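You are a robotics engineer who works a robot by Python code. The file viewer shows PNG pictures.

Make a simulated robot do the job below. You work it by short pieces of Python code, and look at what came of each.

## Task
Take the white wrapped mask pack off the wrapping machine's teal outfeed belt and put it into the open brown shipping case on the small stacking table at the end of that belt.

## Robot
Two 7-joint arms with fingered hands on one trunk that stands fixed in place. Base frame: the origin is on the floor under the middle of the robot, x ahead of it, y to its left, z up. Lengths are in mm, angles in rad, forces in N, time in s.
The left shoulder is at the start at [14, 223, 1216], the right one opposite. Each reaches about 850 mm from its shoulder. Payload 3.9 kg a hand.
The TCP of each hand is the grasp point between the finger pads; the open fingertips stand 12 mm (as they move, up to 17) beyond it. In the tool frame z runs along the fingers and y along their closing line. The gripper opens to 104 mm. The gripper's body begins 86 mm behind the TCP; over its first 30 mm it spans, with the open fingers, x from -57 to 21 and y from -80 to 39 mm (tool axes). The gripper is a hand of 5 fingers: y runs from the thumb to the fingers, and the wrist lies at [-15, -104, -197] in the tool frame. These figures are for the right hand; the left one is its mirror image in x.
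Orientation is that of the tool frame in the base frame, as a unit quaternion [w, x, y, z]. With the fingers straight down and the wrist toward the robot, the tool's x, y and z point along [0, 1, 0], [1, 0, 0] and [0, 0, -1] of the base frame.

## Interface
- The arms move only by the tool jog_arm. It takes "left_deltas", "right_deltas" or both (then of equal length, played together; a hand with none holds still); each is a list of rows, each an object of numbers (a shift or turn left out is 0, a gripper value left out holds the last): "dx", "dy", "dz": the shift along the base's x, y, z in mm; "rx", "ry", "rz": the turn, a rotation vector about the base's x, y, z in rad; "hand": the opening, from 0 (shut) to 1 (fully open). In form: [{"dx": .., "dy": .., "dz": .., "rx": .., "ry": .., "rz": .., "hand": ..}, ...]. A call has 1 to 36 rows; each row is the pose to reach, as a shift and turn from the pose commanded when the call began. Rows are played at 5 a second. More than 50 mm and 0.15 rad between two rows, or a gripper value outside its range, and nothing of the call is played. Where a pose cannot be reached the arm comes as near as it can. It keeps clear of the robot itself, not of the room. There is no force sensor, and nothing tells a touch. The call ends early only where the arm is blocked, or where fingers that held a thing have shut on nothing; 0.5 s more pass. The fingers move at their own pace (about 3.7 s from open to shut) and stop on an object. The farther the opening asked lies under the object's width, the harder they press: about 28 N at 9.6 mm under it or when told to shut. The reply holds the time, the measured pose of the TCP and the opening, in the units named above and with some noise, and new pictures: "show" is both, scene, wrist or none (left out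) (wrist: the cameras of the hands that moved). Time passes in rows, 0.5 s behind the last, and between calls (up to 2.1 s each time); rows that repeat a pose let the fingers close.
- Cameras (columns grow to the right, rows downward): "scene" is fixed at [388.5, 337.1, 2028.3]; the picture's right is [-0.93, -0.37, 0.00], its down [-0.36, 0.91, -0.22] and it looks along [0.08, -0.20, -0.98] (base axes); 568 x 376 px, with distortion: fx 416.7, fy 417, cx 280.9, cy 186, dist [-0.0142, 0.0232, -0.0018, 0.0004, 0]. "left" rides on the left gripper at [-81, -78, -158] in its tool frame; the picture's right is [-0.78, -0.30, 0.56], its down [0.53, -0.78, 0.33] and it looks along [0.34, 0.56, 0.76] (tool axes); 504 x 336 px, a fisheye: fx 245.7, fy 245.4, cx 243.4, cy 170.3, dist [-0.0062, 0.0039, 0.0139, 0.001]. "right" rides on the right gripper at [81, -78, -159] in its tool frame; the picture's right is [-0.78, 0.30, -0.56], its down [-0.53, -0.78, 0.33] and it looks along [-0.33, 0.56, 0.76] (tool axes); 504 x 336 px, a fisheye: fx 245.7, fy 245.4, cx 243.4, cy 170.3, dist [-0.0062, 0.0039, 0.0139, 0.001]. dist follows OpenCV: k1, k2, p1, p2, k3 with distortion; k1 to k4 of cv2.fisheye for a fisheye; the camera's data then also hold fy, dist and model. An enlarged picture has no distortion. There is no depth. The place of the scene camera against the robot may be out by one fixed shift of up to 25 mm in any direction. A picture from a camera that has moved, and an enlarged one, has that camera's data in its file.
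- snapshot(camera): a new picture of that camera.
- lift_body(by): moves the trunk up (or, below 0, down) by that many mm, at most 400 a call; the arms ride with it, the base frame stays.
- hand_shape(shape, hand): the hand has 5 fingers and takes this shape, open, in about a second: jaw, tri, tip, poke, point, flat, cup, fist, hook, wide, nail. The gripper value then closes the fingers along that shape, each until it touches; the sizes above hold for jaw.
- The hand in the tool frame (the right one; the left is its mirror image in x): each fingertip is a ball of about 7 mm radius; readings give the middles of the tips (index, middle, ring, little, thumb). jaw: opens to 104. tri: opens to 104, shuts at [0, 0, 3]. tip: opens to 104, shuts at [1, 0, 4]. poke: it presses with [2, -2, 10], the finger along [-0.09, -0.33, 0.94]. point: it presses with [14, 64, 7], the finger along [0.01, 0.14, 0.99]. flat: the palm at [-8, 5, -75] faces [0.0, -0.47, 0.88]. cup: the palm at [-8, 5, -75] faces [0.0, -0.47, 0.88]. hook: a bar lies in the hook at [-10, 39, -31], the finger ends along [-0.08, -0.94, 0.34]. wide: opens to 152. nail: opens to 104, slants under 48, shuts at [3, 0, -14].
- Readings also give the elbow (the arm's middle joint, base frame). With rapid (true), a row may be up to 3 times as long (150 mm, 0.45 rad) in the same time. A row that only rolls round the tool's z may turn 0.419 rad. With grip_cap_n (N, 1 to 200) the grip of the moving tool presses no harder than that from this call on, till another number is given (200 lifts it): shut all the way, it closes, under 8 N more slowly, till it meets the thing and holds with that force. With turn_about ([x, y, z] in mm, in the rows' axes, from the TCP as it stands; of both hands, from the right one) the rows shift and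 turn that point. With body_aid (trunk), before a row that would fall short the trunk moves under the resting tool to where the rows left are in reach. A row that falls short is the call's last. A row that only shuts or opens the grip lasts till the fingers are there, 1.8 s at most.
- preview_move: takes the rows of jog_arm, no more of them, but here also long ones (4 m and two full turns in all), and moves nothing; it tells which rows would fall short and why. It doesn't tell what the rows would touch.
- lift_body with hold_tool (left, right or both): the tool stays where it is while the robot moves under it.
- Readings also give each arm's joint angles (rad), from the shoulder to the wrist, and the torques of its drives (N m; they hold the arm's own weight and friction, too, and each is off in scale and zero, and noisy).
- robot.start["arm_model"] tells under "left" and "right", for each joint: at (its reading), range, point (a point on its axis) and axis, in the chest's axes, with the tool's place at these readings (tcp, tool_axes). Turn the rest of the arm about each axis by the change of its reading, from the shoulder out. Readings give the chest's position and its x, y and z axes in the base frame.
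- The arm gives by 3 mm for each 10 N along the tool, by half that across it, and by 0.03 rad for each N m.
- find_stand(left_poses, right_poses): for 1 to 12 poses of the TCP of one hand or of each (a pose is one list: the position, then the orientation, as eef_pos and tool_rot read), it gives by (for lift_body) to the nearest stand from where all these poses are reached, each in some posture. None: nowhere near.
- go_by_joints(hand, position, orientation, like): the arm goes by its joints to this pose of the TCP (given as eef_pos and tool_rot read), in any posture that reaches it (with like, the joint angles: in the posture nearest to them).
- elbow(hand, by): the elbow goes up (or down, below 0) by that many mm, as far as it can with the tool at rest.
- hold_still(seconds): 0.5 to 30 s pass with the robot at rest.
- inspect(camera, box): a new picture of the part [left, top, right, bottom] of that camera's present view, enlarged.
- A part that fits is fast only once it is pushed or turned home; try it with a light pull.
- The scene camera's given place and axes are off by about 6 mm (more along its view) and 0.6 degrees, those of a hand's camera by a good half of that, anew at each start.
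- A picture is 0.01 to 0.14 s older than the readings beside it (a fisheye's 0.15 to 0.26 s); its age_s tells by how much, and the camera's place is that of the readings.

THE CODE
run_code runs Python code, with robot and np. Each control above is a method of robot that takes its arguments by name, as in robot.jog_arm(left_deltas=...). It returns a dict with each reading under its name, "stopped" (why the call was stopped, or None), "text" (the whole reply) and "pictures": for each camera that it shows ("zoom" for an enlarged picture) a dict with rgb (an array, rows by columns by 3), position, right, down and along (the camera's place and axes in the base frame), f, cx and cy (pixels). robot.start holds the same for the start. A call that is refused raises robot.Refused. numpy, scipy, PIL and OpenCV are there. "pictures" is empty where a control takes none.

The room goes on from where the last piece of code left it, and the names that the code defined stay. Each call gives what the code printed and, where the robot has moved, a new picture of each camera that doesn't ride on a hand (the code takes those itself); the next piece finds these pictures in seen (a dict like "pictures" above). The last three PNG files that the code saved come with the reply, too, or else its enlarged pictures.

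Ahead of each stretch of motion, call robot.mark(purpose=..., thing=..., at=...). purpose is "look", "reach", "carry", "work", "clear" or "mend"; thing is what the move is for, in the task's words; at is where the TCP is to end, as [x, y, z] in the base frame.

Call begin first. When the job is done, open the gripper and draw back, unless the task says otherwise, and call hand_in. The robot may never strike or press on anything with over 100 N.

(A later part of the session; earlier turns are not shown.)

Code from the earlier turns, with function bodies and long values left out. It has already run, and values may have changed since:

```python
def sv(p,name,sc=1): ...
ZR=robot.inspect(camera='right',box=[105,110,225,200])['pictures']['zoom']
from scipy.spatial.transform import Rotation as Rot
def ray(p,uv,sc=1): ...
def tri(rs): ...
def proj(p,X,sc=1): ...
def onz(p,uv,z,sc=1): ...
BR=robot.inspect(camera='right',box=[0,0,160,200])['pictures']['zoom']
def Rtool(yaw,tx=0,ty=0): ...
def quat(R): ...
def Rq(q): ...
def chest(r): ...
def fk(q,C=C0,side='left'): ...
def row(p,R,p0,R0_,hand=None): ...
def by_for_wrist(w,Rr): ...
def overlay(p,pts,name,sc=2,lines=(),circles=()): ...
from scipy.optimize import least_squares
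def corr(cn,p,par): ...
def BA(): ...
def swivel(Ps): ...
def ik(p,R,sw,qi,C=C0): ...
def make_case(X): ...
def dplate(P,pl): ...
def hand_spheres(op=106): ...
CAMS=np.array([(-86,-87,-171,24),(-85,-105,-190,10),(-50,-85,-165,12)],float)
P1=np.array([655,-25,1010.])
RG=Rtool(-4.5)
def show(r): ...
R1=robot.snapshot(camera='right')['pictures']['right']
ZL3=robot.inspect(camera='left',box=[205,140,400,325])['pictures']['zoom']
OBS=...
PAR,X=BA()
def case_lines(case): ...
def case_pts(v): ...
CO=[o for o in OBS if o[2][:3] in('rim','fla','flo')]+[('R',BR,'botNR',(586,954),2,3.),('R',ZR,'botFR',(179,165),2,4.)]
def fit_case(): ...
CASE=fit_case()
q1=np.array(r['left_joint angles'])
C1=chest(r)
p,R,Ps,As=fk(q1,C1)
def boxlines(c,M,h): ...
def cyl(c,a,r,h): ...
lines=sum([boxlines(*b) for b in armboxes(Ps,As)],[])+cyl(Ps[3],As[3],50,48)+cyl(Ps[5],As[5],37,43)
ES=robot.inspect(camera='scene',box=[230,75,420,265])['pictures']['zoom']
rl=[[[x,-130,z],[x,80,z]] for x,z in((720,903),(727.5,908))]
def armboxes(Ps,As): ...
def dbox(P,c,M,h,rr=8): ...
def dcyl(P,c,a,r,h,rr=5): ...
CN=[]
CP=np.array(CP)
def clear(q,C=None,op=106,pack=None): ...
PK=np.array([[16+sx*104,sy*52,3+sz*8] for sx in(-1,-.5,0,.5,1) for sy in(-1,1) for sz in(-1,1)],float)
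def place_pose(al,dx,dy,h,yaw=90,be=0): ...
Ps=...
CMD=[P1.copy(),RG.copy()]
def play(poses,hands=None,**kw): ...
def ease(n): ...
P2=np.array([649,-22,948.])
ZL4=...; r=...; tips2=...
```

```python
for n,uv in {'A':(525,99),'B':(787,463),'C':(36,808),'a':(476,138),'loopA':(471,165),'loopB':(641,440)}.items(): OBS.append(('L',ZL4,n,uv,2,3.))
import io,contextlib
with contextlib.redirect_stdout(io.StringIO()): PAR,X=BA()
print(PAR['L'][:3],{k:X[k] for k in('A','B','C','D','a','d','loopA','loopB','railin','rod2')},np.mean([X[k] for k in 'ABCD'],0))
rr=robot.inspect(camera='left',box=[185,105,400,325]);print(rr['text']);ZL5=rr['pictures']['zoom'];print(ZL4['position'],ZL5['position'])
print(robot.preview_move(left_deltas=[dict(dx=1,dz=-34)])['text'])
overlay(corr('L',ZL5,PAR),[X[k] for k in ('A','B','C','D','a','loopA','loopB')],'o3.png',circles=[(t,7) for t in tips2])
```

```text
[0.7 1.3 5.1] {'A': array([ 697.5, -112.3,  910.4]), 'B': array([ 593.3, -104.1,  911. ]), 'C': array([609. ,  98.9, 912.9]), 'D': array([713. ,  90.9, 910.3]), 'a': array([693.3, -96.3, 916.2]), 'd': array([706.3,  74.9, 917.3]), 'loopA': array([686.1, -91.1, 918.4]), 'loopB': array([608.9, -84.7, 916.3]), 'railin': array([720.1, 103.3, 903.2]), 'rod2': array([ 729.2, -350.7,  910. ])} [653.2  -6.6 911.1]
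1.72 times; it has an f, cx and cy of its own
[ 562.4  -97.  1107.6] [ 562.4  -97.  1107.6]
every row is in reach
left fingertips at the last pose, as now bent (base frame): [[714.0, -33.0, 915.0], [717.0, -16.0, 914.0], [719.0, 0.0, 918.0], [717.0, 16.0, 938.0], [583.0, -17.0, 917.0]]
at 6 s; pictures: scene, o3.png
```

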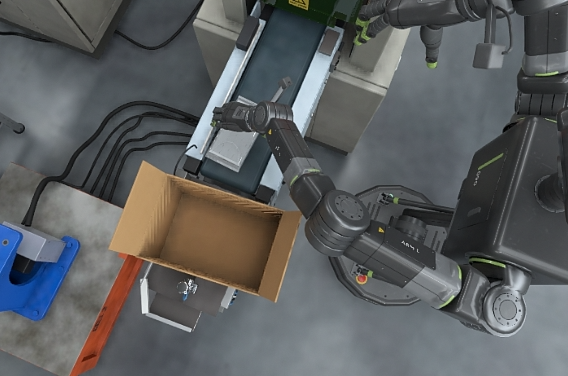

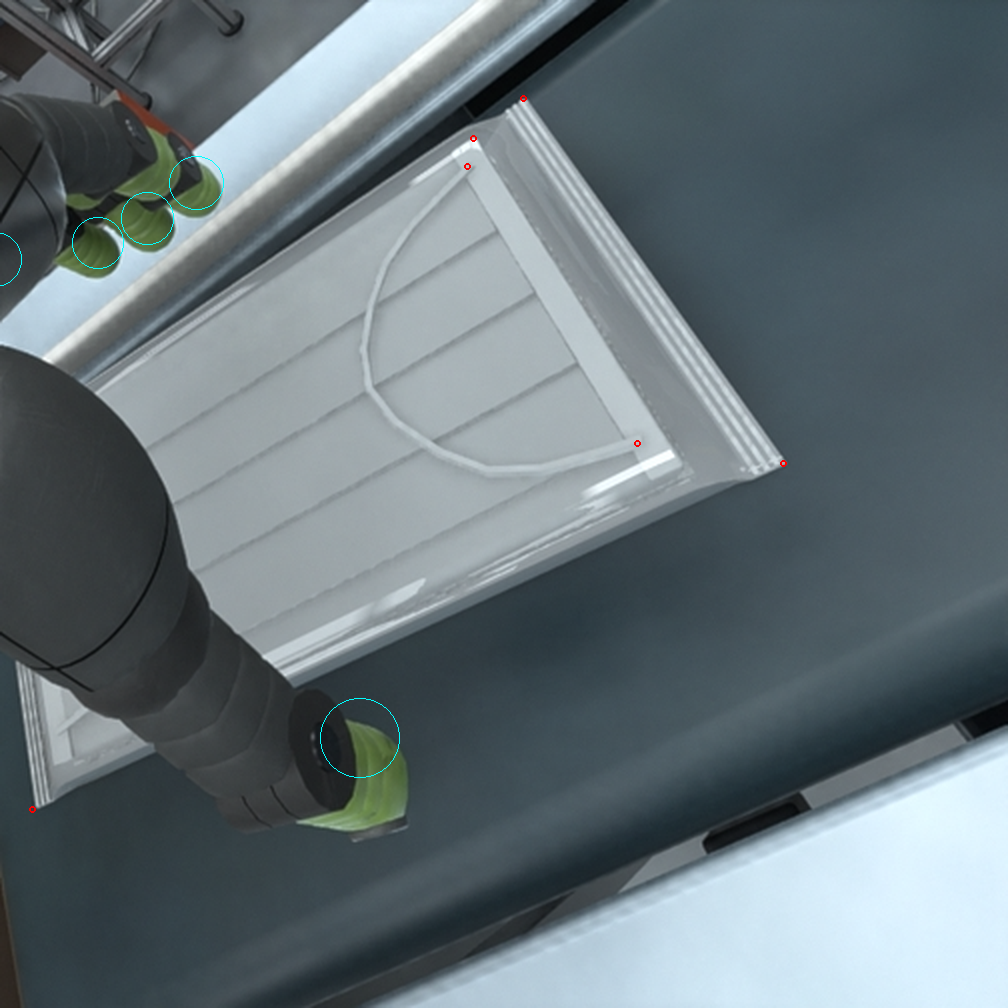

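```python
P3=np.array([649,-22,913.5])
robot.mark(purpose='reach',thing='white wrapped mask pack',at=P3.tolist())
r=play([(P2+(P3-P2)*s,RG) for s in ease(5)])
ZL6=robot.inspect(camera='left',box=[165,85,380,320])['pictures']['zoom']
p=np.array(r['left_eef_pos']);tips3=p+np.array(r['left_fingertips'])@Rq(r['left_tool_rot']).T;print(tips3)
overlay(corr('L',ZL6,PAR),[X[k] for k in ('A','B','C','D','a','loopA','loopB')],'o3.png')
sv(robot.inspect(camera='right',box=[115,115,215,205])['pictures']['zoom'],'zr6.png',2)
```

```text
stopped None t 7.7
  left_eef_pos [648.3, -23.5, 913.6]
  left_tool_rot [-0.001, 0.735, 0.679, 0.0]
  left_opening 117.5
  left_fingertips [[-6.5, 65.0, -1.3], [11.4, 66.3, -0.1], [26.6, 67.0, -3.5], [44.2, 63.8, -24.9], [0.3, -65.7, -1.6]]
  left_joint angles [1.63, -0.023, -2.112, 0.908, 1.335, -0.787, 1.124]
  left_joint torques [29.79, 0.11, 3.37, -2.05, -0.43, 0.42, 0.05]
  left_elbow [342.5, 198.3, 1218.8]
  chest position [-23.0, -0.6, 1215.6]
  trunk travel left (down, up) [-330.0, 61.0]
  right_eef_pos [365.8, -63.8, 1445.3]
  swivel 60.329064170187905 fk [648.2 -24.5 913.9] {'hand': (152, 'right'), 'cam': (238, 'right'), 'wrist': (143, 'right'), 'fore': (5, 'nflap'), 'elbow': (18, 'nflap')}
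[[712.6 -35.1 914.8]
 [715.3 -17.4 913.6]
 [717.2  -2.3 917. ]
 [715.4  15.5 938.5]
 [582.8 -18.  915.3]]
at 8 s; pictures: scene, o3.png, zr6.png
```

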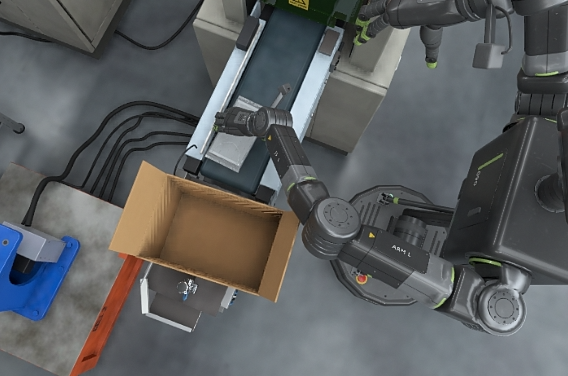

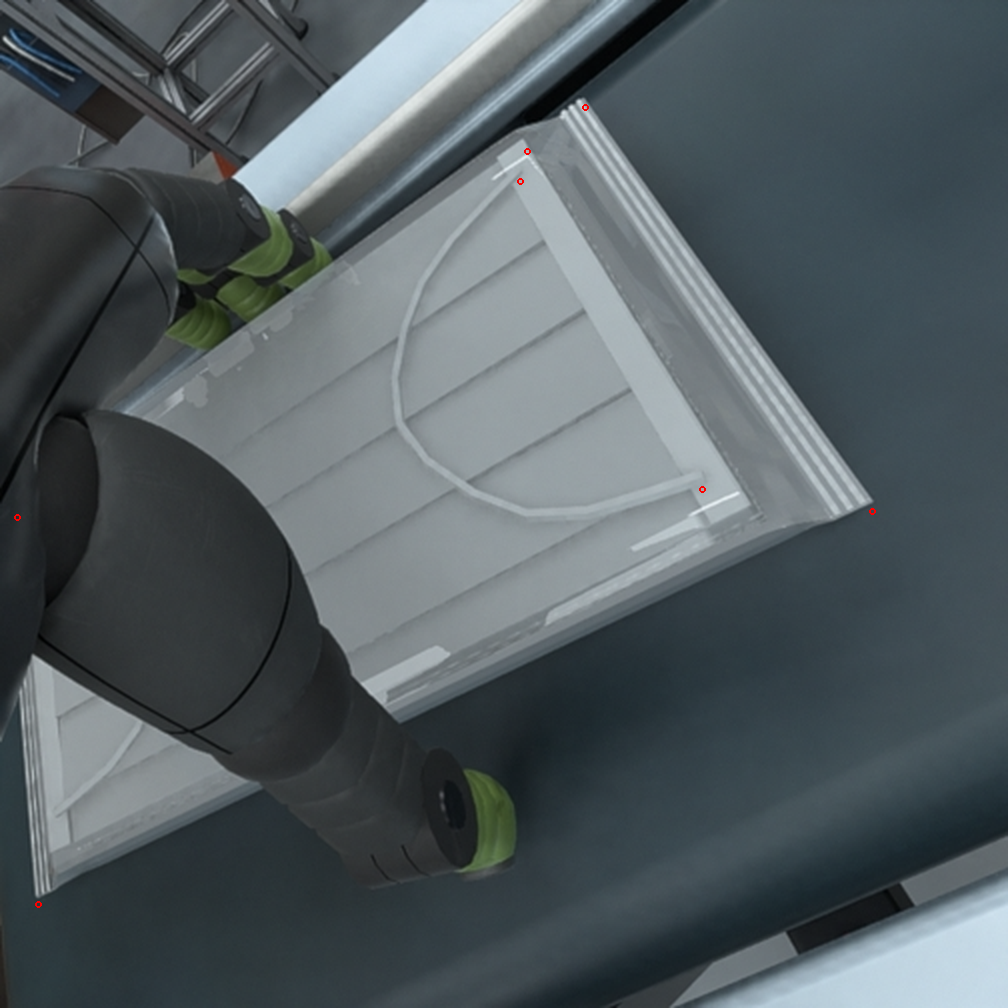

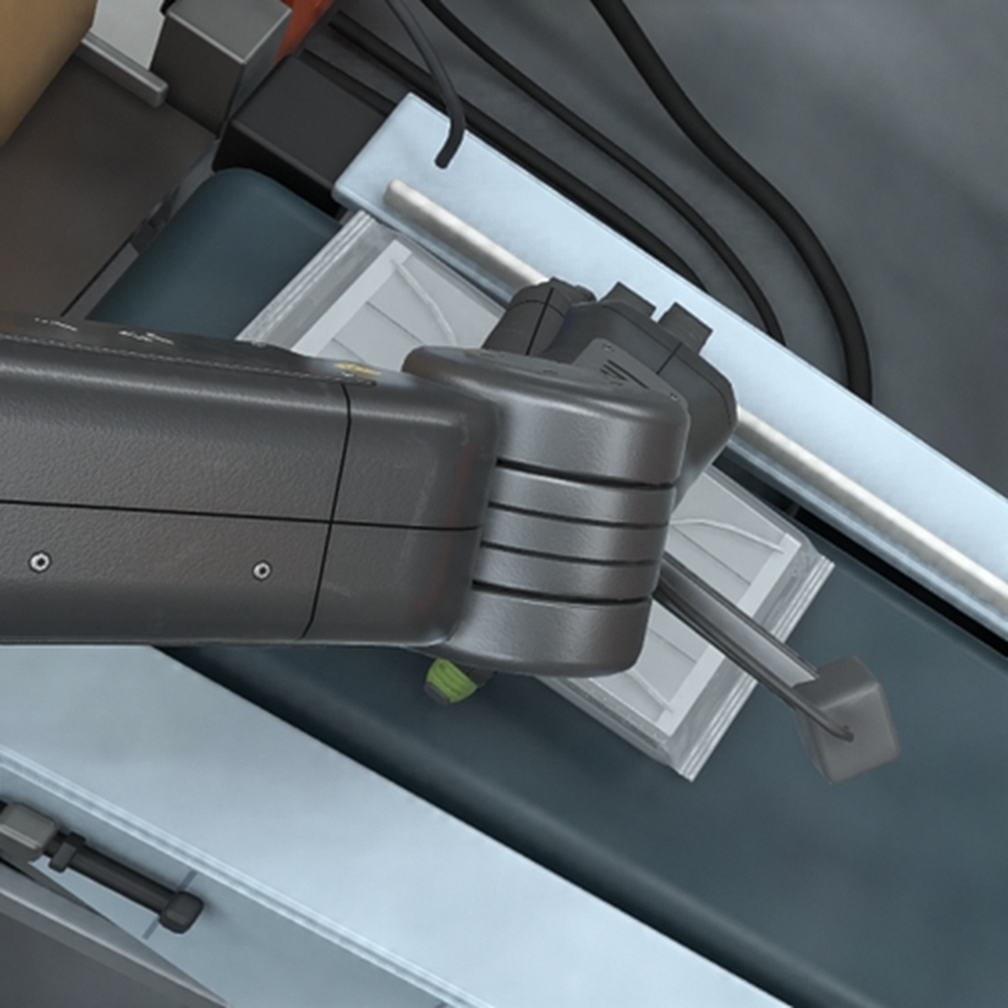

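```python
sv(robot.inspect(camera='left',box=[240,250,310,320])['pictures']['zoom'],'th.png',2)
BS4=robot.inspect(camera='scene',box=[100,150,320,310])['pictures']['zoom']; overlay(corr('S',BS4,PAR),[],'bs4.png')
sv(robot.snapshot(camera='right')['pictures']['right'],'r2.png',2)
```

```text
at 8 s; pictures: th.png, bs4.png, r2.png
```

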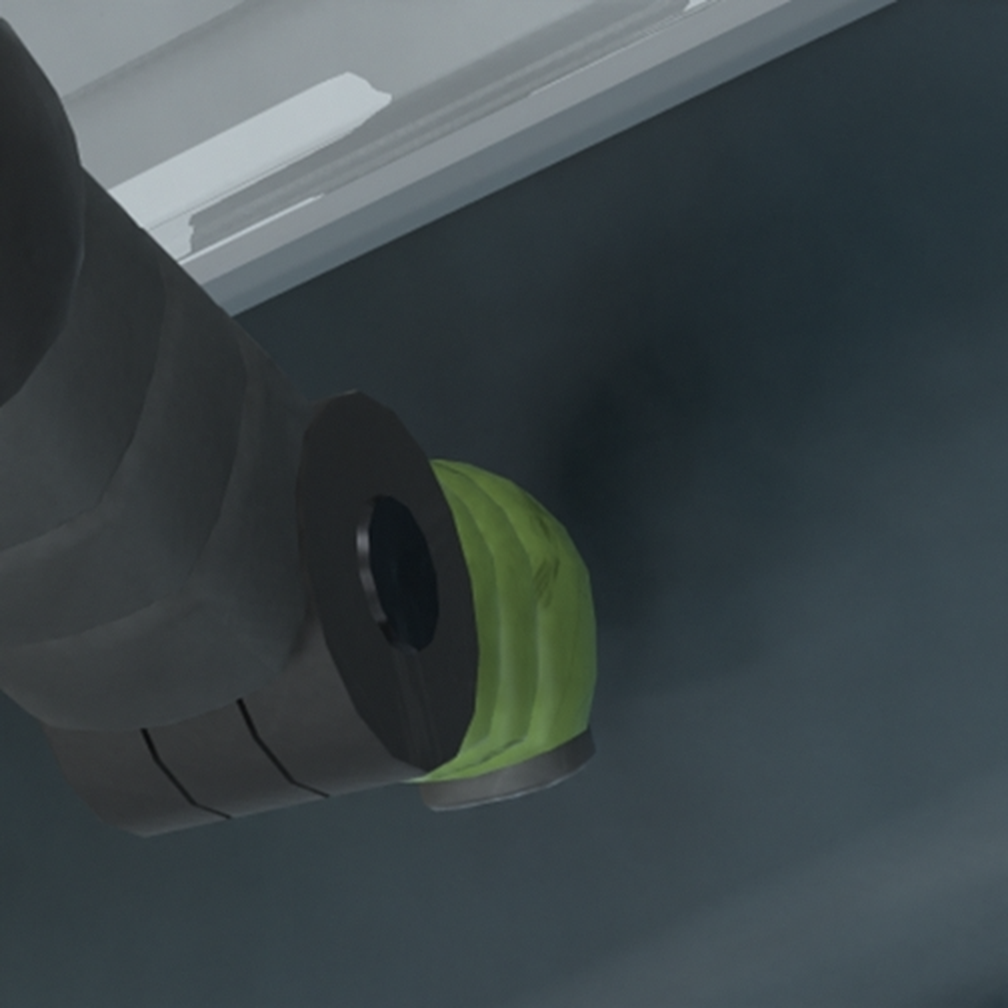

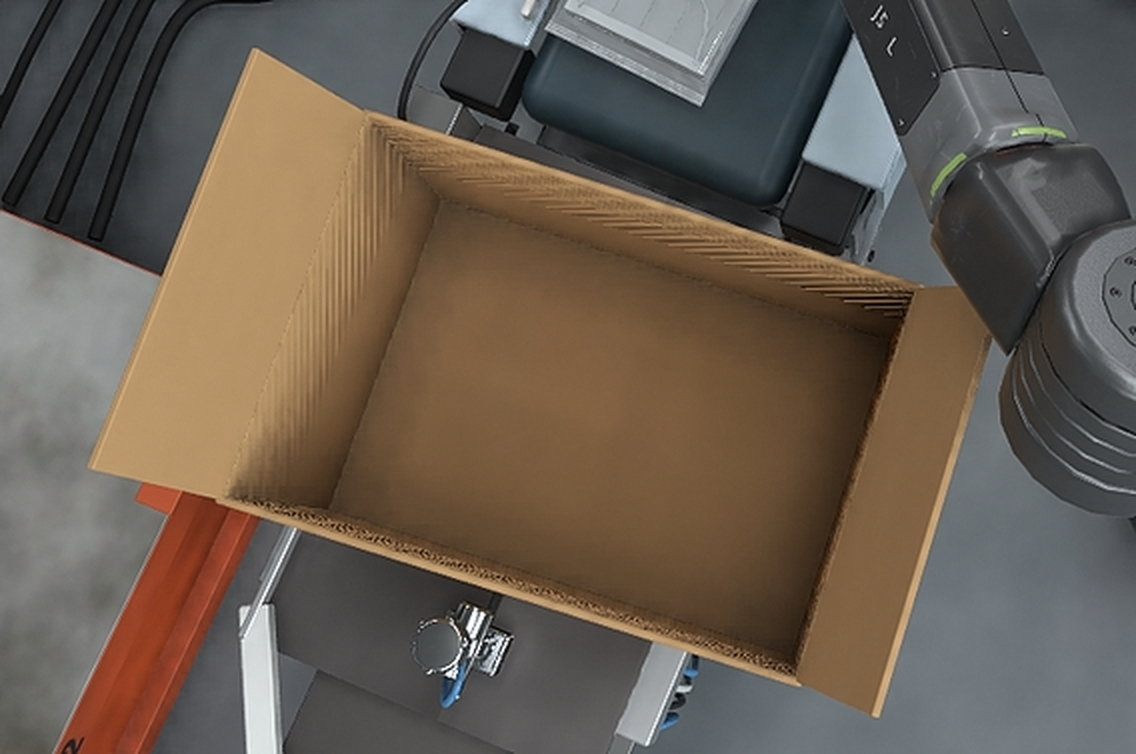

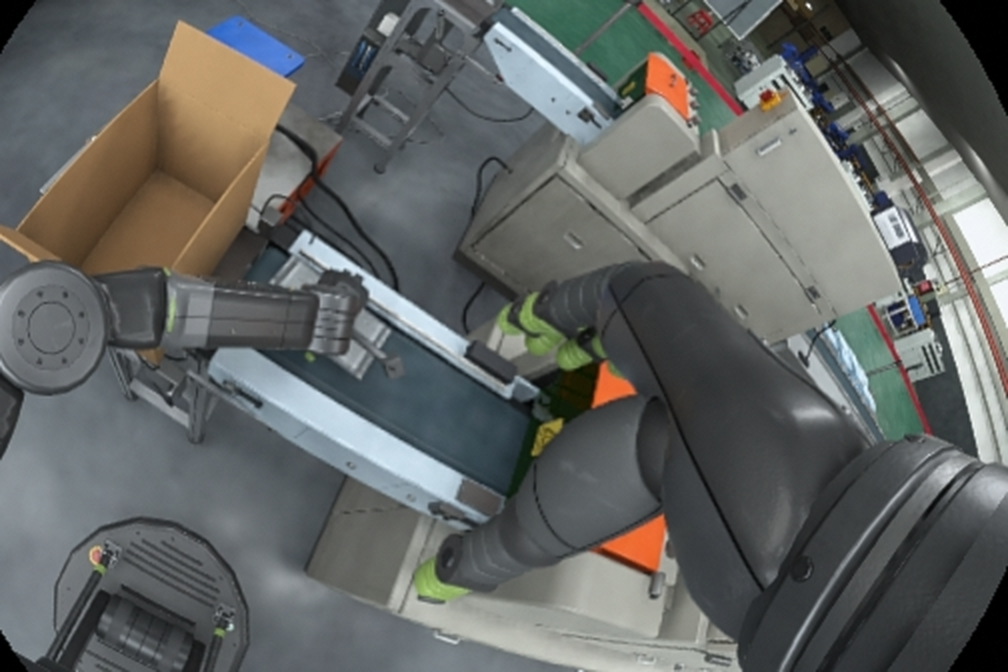

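```python
robot.mark(purpose='reach',thing='white wrapped mask pack',at=P3.tolist())
r=robot.elbow(hand='left',by=35);show(r)
if r['stopped'] is None:
    r=robot.jog_arm(left_deltas=[dict(hand=0.55)],grip_cap_n=15);show(r)
    ZL7=robot.inspect(camera='left',box=[165,85,380,320])['pictures']['zoom']
    overlay(corr('L',ZL7,PAR),[X[k] for k in ('A','B','C','D','a','loopA','loopB')],'o3.png')
```

```text
stopped None t 8.8
  left_eef_pos [648.8, -22.5, 912.9]
  left_tool_rot [0.0, 0.735, 0.679, 0.0]
  left_opening 117.5
  left_fingertips [[-6.5, 65.0, -1.3], [11.4, 66.3, -0.1], [26.6, 67.0, -3.5], [44.2, 63.8, -24.9], [0.3, -65.7, -1.6]]
  left_joint angles [1.759, -0.122, -2.445, 0.915, 1.656, -0.616, 1.147]
  left_joint torques [28.11, 1.44, 2.72, -5.17, -0.42, 0.18, -0.03]
  left_elbow [337.2, 169.0, 1253.0]
  chest position [-24.0, -0.1, 1212.8]
  trunk travel left (down, up) [-330.0, 61.0]
  right_eef_pos [365.8, -63.9, 1445.4]
  swivel 38.6444778539826 fk [647.9 -23.  914.5] {'hand': (150, 'right'), 'cam': (236, 'right'), 'wrist': (142, 'right'), 'fore': (37, 'nflap'), 'elbow': (50, 'nflap')}
stopped None t 10.2
  left_eef_pos [648.3, -22.3, 912.7]
  left_tool_rot [-0.001, 0.735, 0.679, 0.0]
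  left_opening 79.4
  left_fingertips [[-6.0, 37.4, 3.4], [10.6, 40.6, 4.4], [27.2, 43.2, -0.4], [41.6, 41.8, -12.7], [-0.9, -37.3, 6.0]]
  left_joint angles [1.758, -0.122, -2.443, 0.915, 1.655, -0.62, 1.143]
  left_joint torques [27.81, 0.78, 2.71, -5.43, -0.39, 0.38, 0.0]
  left_elbow [337.2, 169.0, 1253.0]
  chest position [-24.3, -0.1, 1212.8]
  trunk travel left (down, up) [-330.0, 61.0]
  right_eef_pos [365.5, -63.9, 1445.3]
  swivel 38.767657486355624 fk [647.  -22.8 914.1] {'hand': (151, 'right'), 'cam': (236, 'right'), 'wrist': (142, 'right'), 'fore': (37, 'nflap'), 'elbow': (50, 'nflap')}
at 11 s; pictures: scene, o3.png
```

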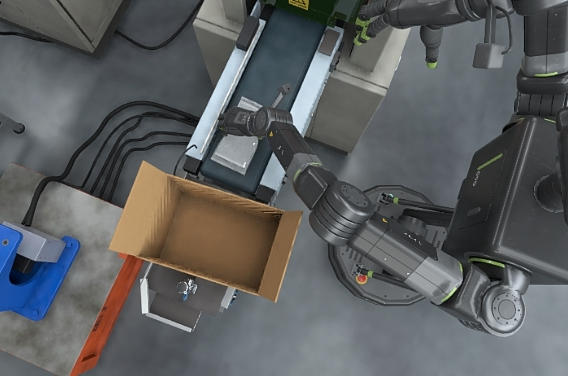

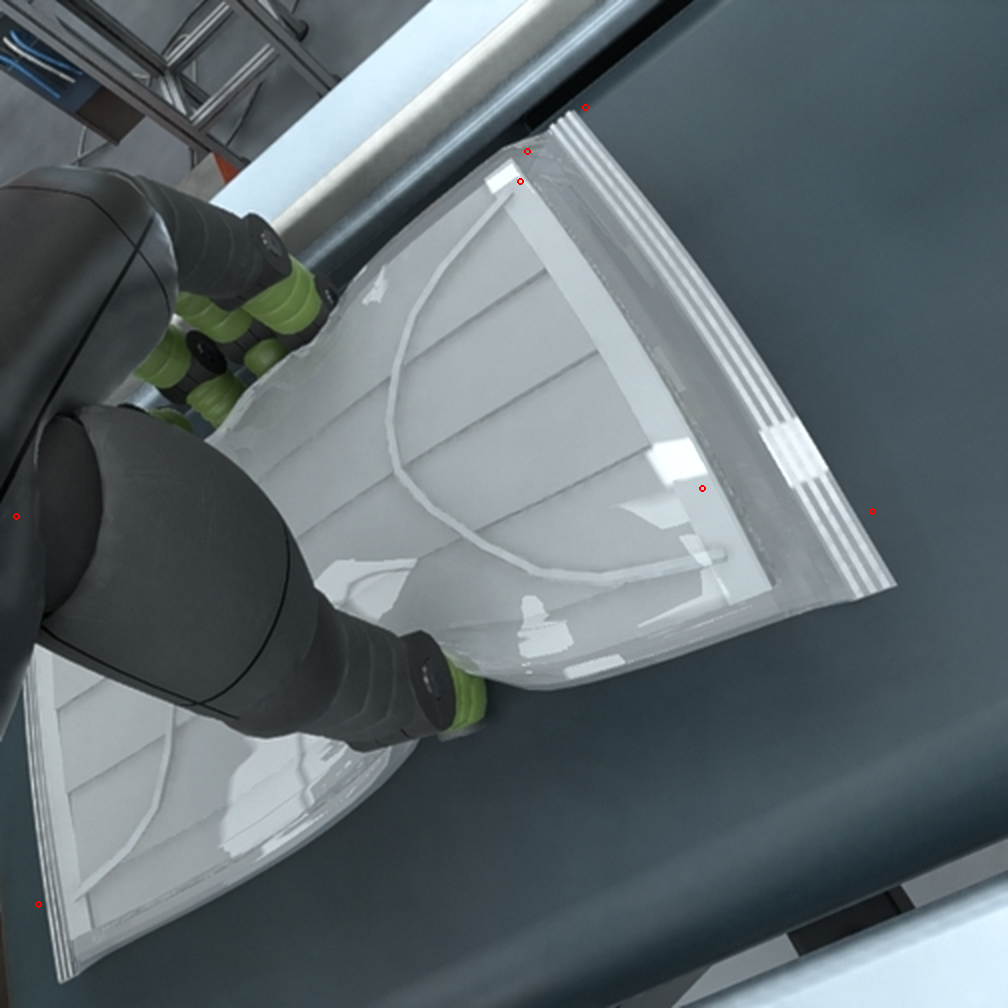

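```python
rr=robot.snapshot(camera='left');print(rr['text']);L2=rr['pictures']['left'];sv(L2,'l2.png',2)
ZS7=robot.inspect(camera='scene',box=[175,85,305,180])['pictures']['zoom']; sv(ZS7,'zs7.png',2)
ZR7=robot.inspect(camera='right',box=[115,115,215,205])['pictures']['zoom'];sv(ZR7,'zr7.png',2)
print(robot.preview_move(left_deltas=[dict(dz=0.1)])['text'])
```

```text
taken
every row is in reach
left fingertips at the last pose, as now bent (base frame): [[689.0, -31.0, 910.0], [692.0, -14.0, 910.0], [690.0, 3.0, 914.0], [687.0, 17.0, 924.0], [595.0, -18.0, 912.0]]
at 13 s; pictures: scene, l2.png, zs7.png, zr7.png
```

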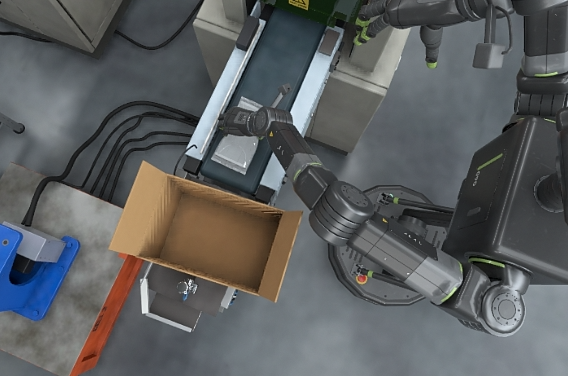

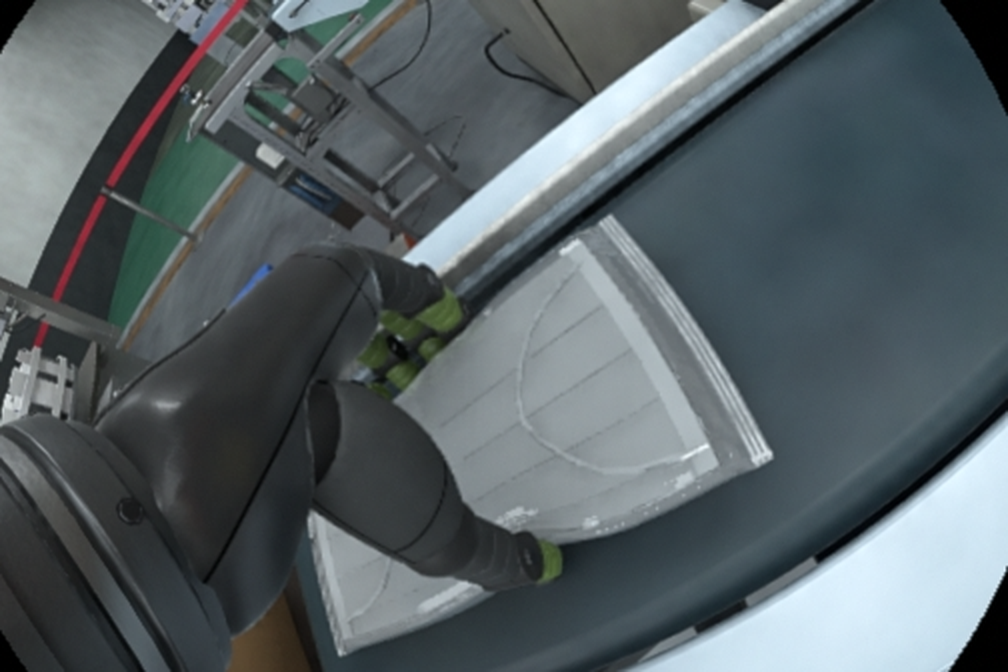

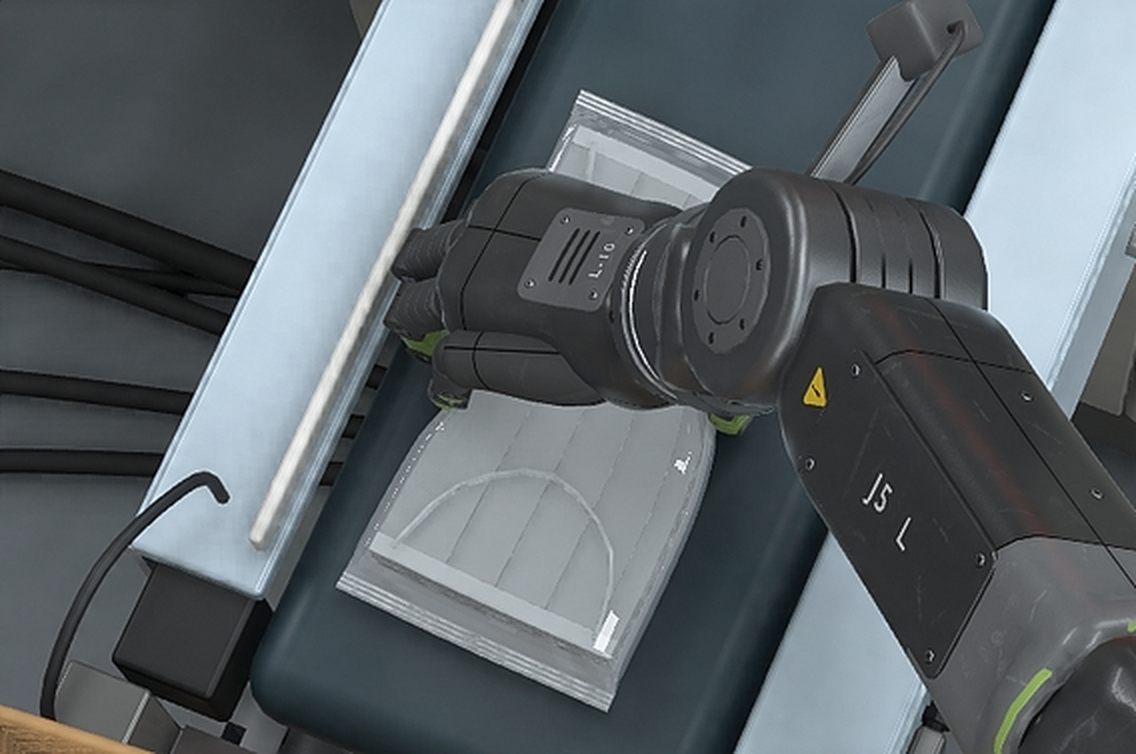

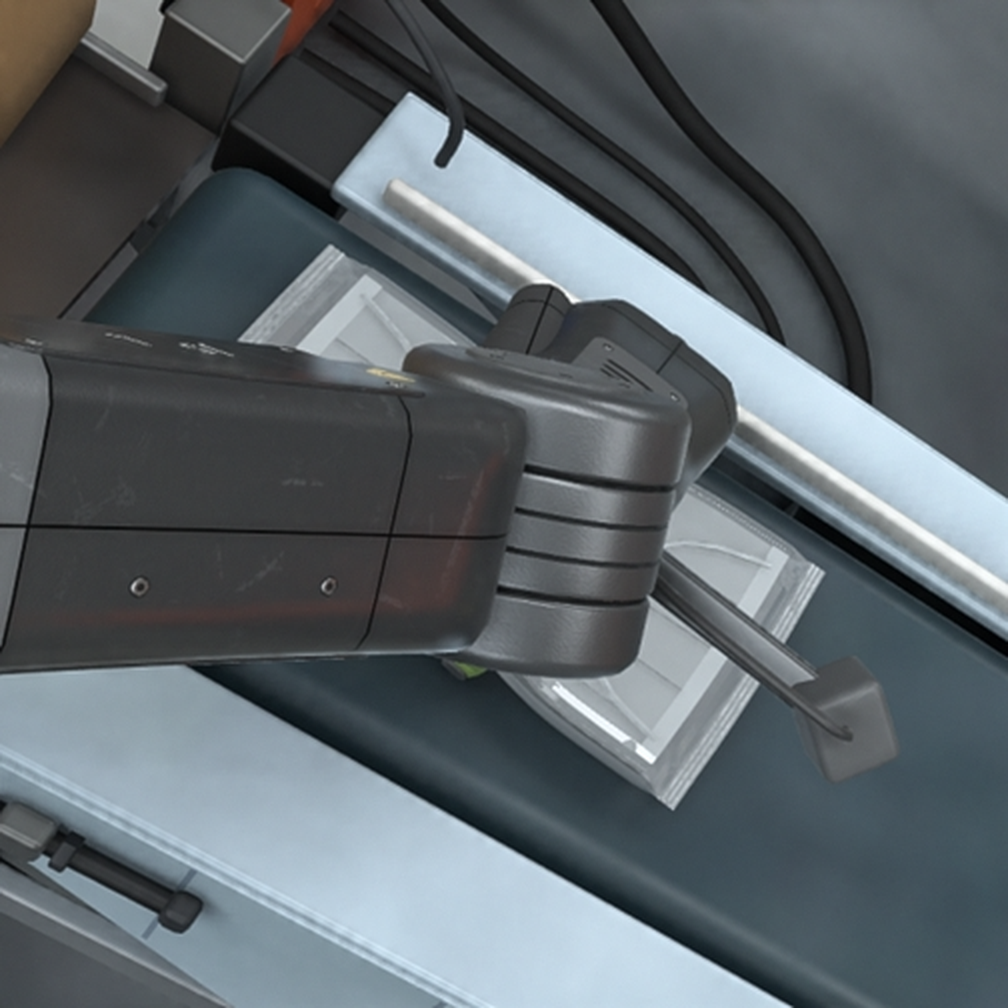

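```python
robot.mark(purpose='carry',thing='white wrapped mask pack',at=[590,286,910])
P4=np.array([645,-22,965.])
r=play([(P3+(P4-P3)*s,RG) for s in ease(5)])
ZL8=robot.inspect(camera='left',box=[150,85,400,336])['pictures']['zoom'];sv(ZL8,'zl8.png',2)
ZS8=robot.inspect(camera='scene',box=[175,85,305,180])['pictures']['zoom']; sv(ZS8,'zs8.png',2)
ZR8=robot.inspect(camera='right',box=[115,105,215,195])['pictures']['zoom'];sv(ZR8,'zr8.png',2)
```

```text
stopped None t 14.8
  left_eef_pos [645.6, -22.3, 963.4]
  left_tool_rot [0.0, 0.735, 0.679, 0.0]
  left_opening 77.3
  left_fingertips [[-6.4, 41.2, 3.4], [11.1, 42.2, 4.0], [28.1, 37.8, -0.5], [42.6, 34.6, -9.7], [0.5, -52.6, 2.1]]
  left_joint angles [1.772, -0.009, -2.169, 0.993, 1.463, -0.803, 1.117]
  left_joint torques [28.21, 0.54, 3.56, -3.66, -0.37, 0.4, 0.01]
  left_elbow [336.8, 203.2, 1263.3]
  chest position [-24.4, -1.7, 1215.5]
  trunk travel left (down, up) [-330.0, 61.0]
  right_eef_pos [365.7, -63.6, 1445.4]
  swivel 54.46833746715589 fk [643.9 -23.8 966.1] {'hand': (153, 'right'), 'cam': (241, 'right'), 'wrist': (161, 'right'), 'fore': (43, 'nflap'), 'elbow': (58, 'nflap')}
at 16 s; pictures: scene, zl8.png, zs8.png, zr8.png
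```

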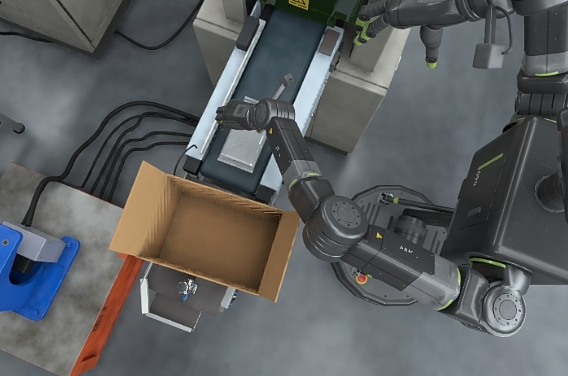

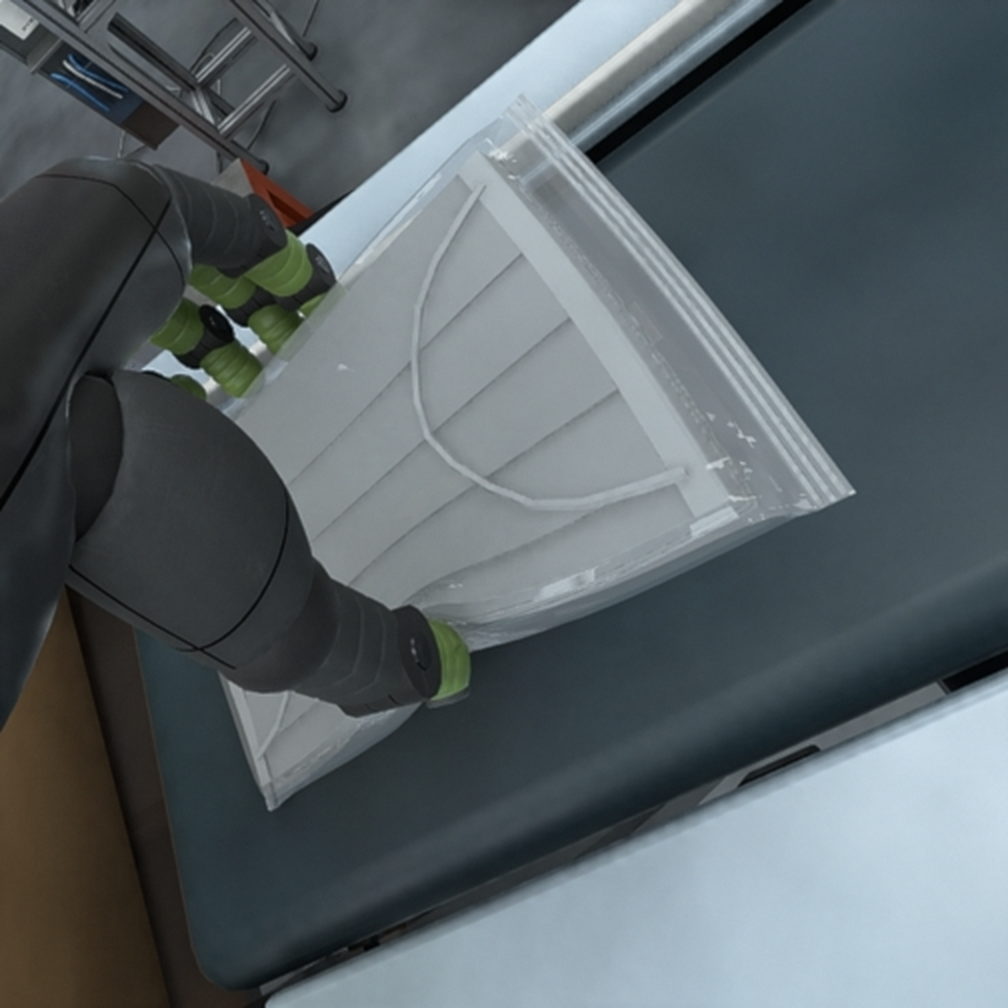

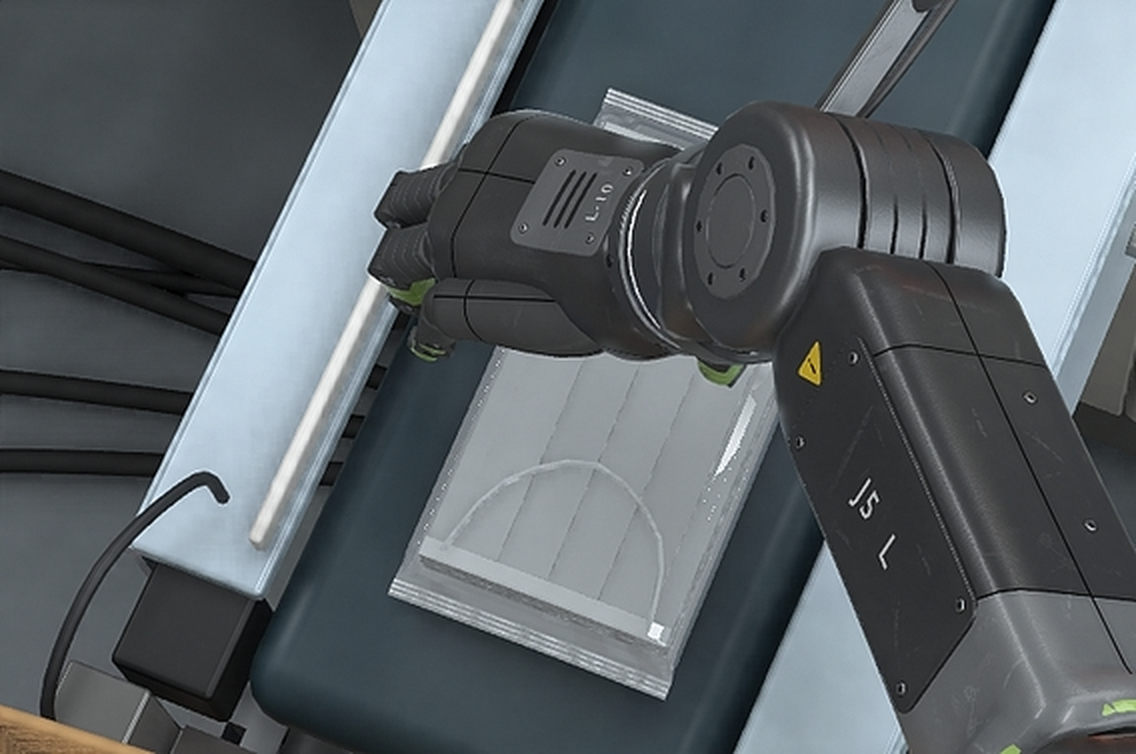

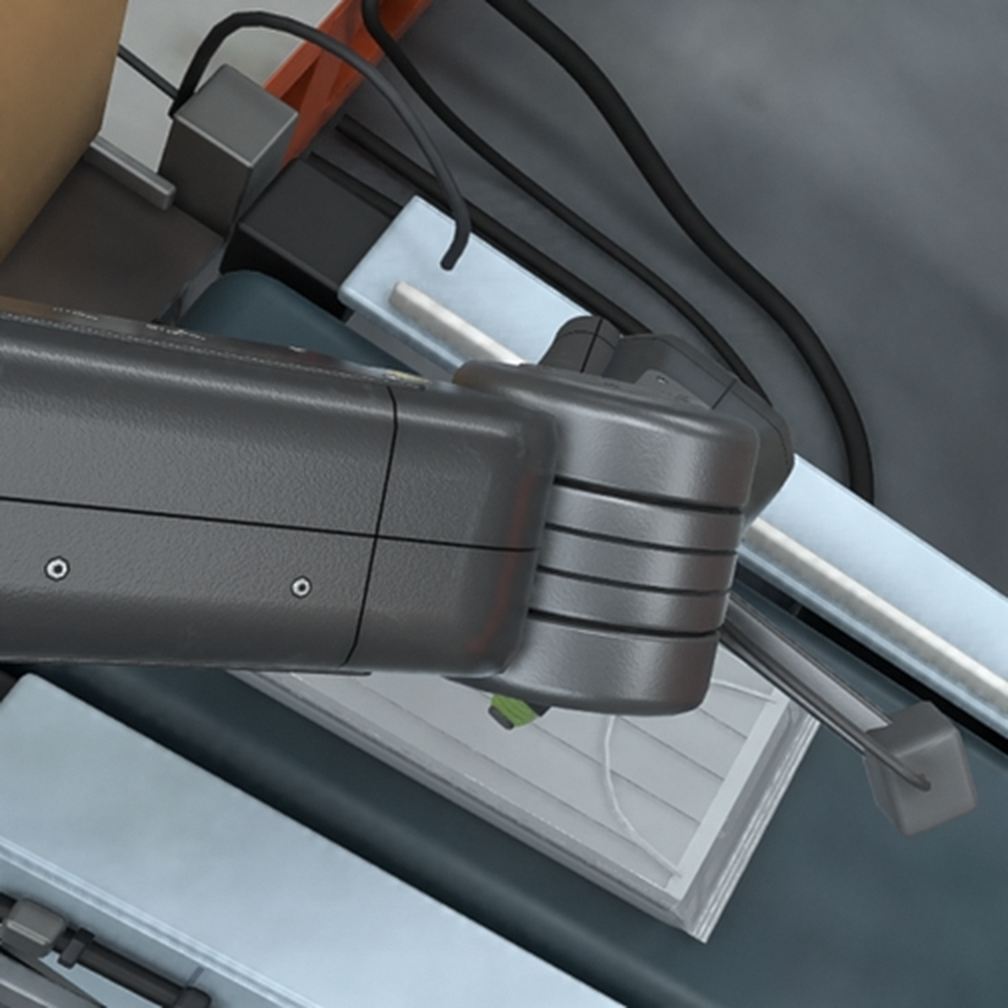

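```python
ZL9=robot.inspect(camera='left',box=[170,105,420,336])['pictures']['zoom'];sv(ZL9,'zl9.png',2)
ZS9=robot.inspect(camera='scene',box=[175,85,305,180])['pictures']['zoom']; sv(ZS9,'zs9.png',2)
L3=robot.snapshot(camera='left')['pictures']['left'];sv(L3,'l3.png',2)
print(robot.preview_move(left_deltas=[dict(dz=0.1)])['text'])
```

```text
every row is in reach
left fingertips at the last pose, as now bent (base frame): [[691.0, -32.0, 961.0], [693.0, -15.0, 961.0], [692.0, 2.0, 965.0], [690.0, 17.0, 977.0], [596.0, -19.0, 962.0]]
at 16 s; pictures: scene, zl9.png, zs9.png, l3.png
```

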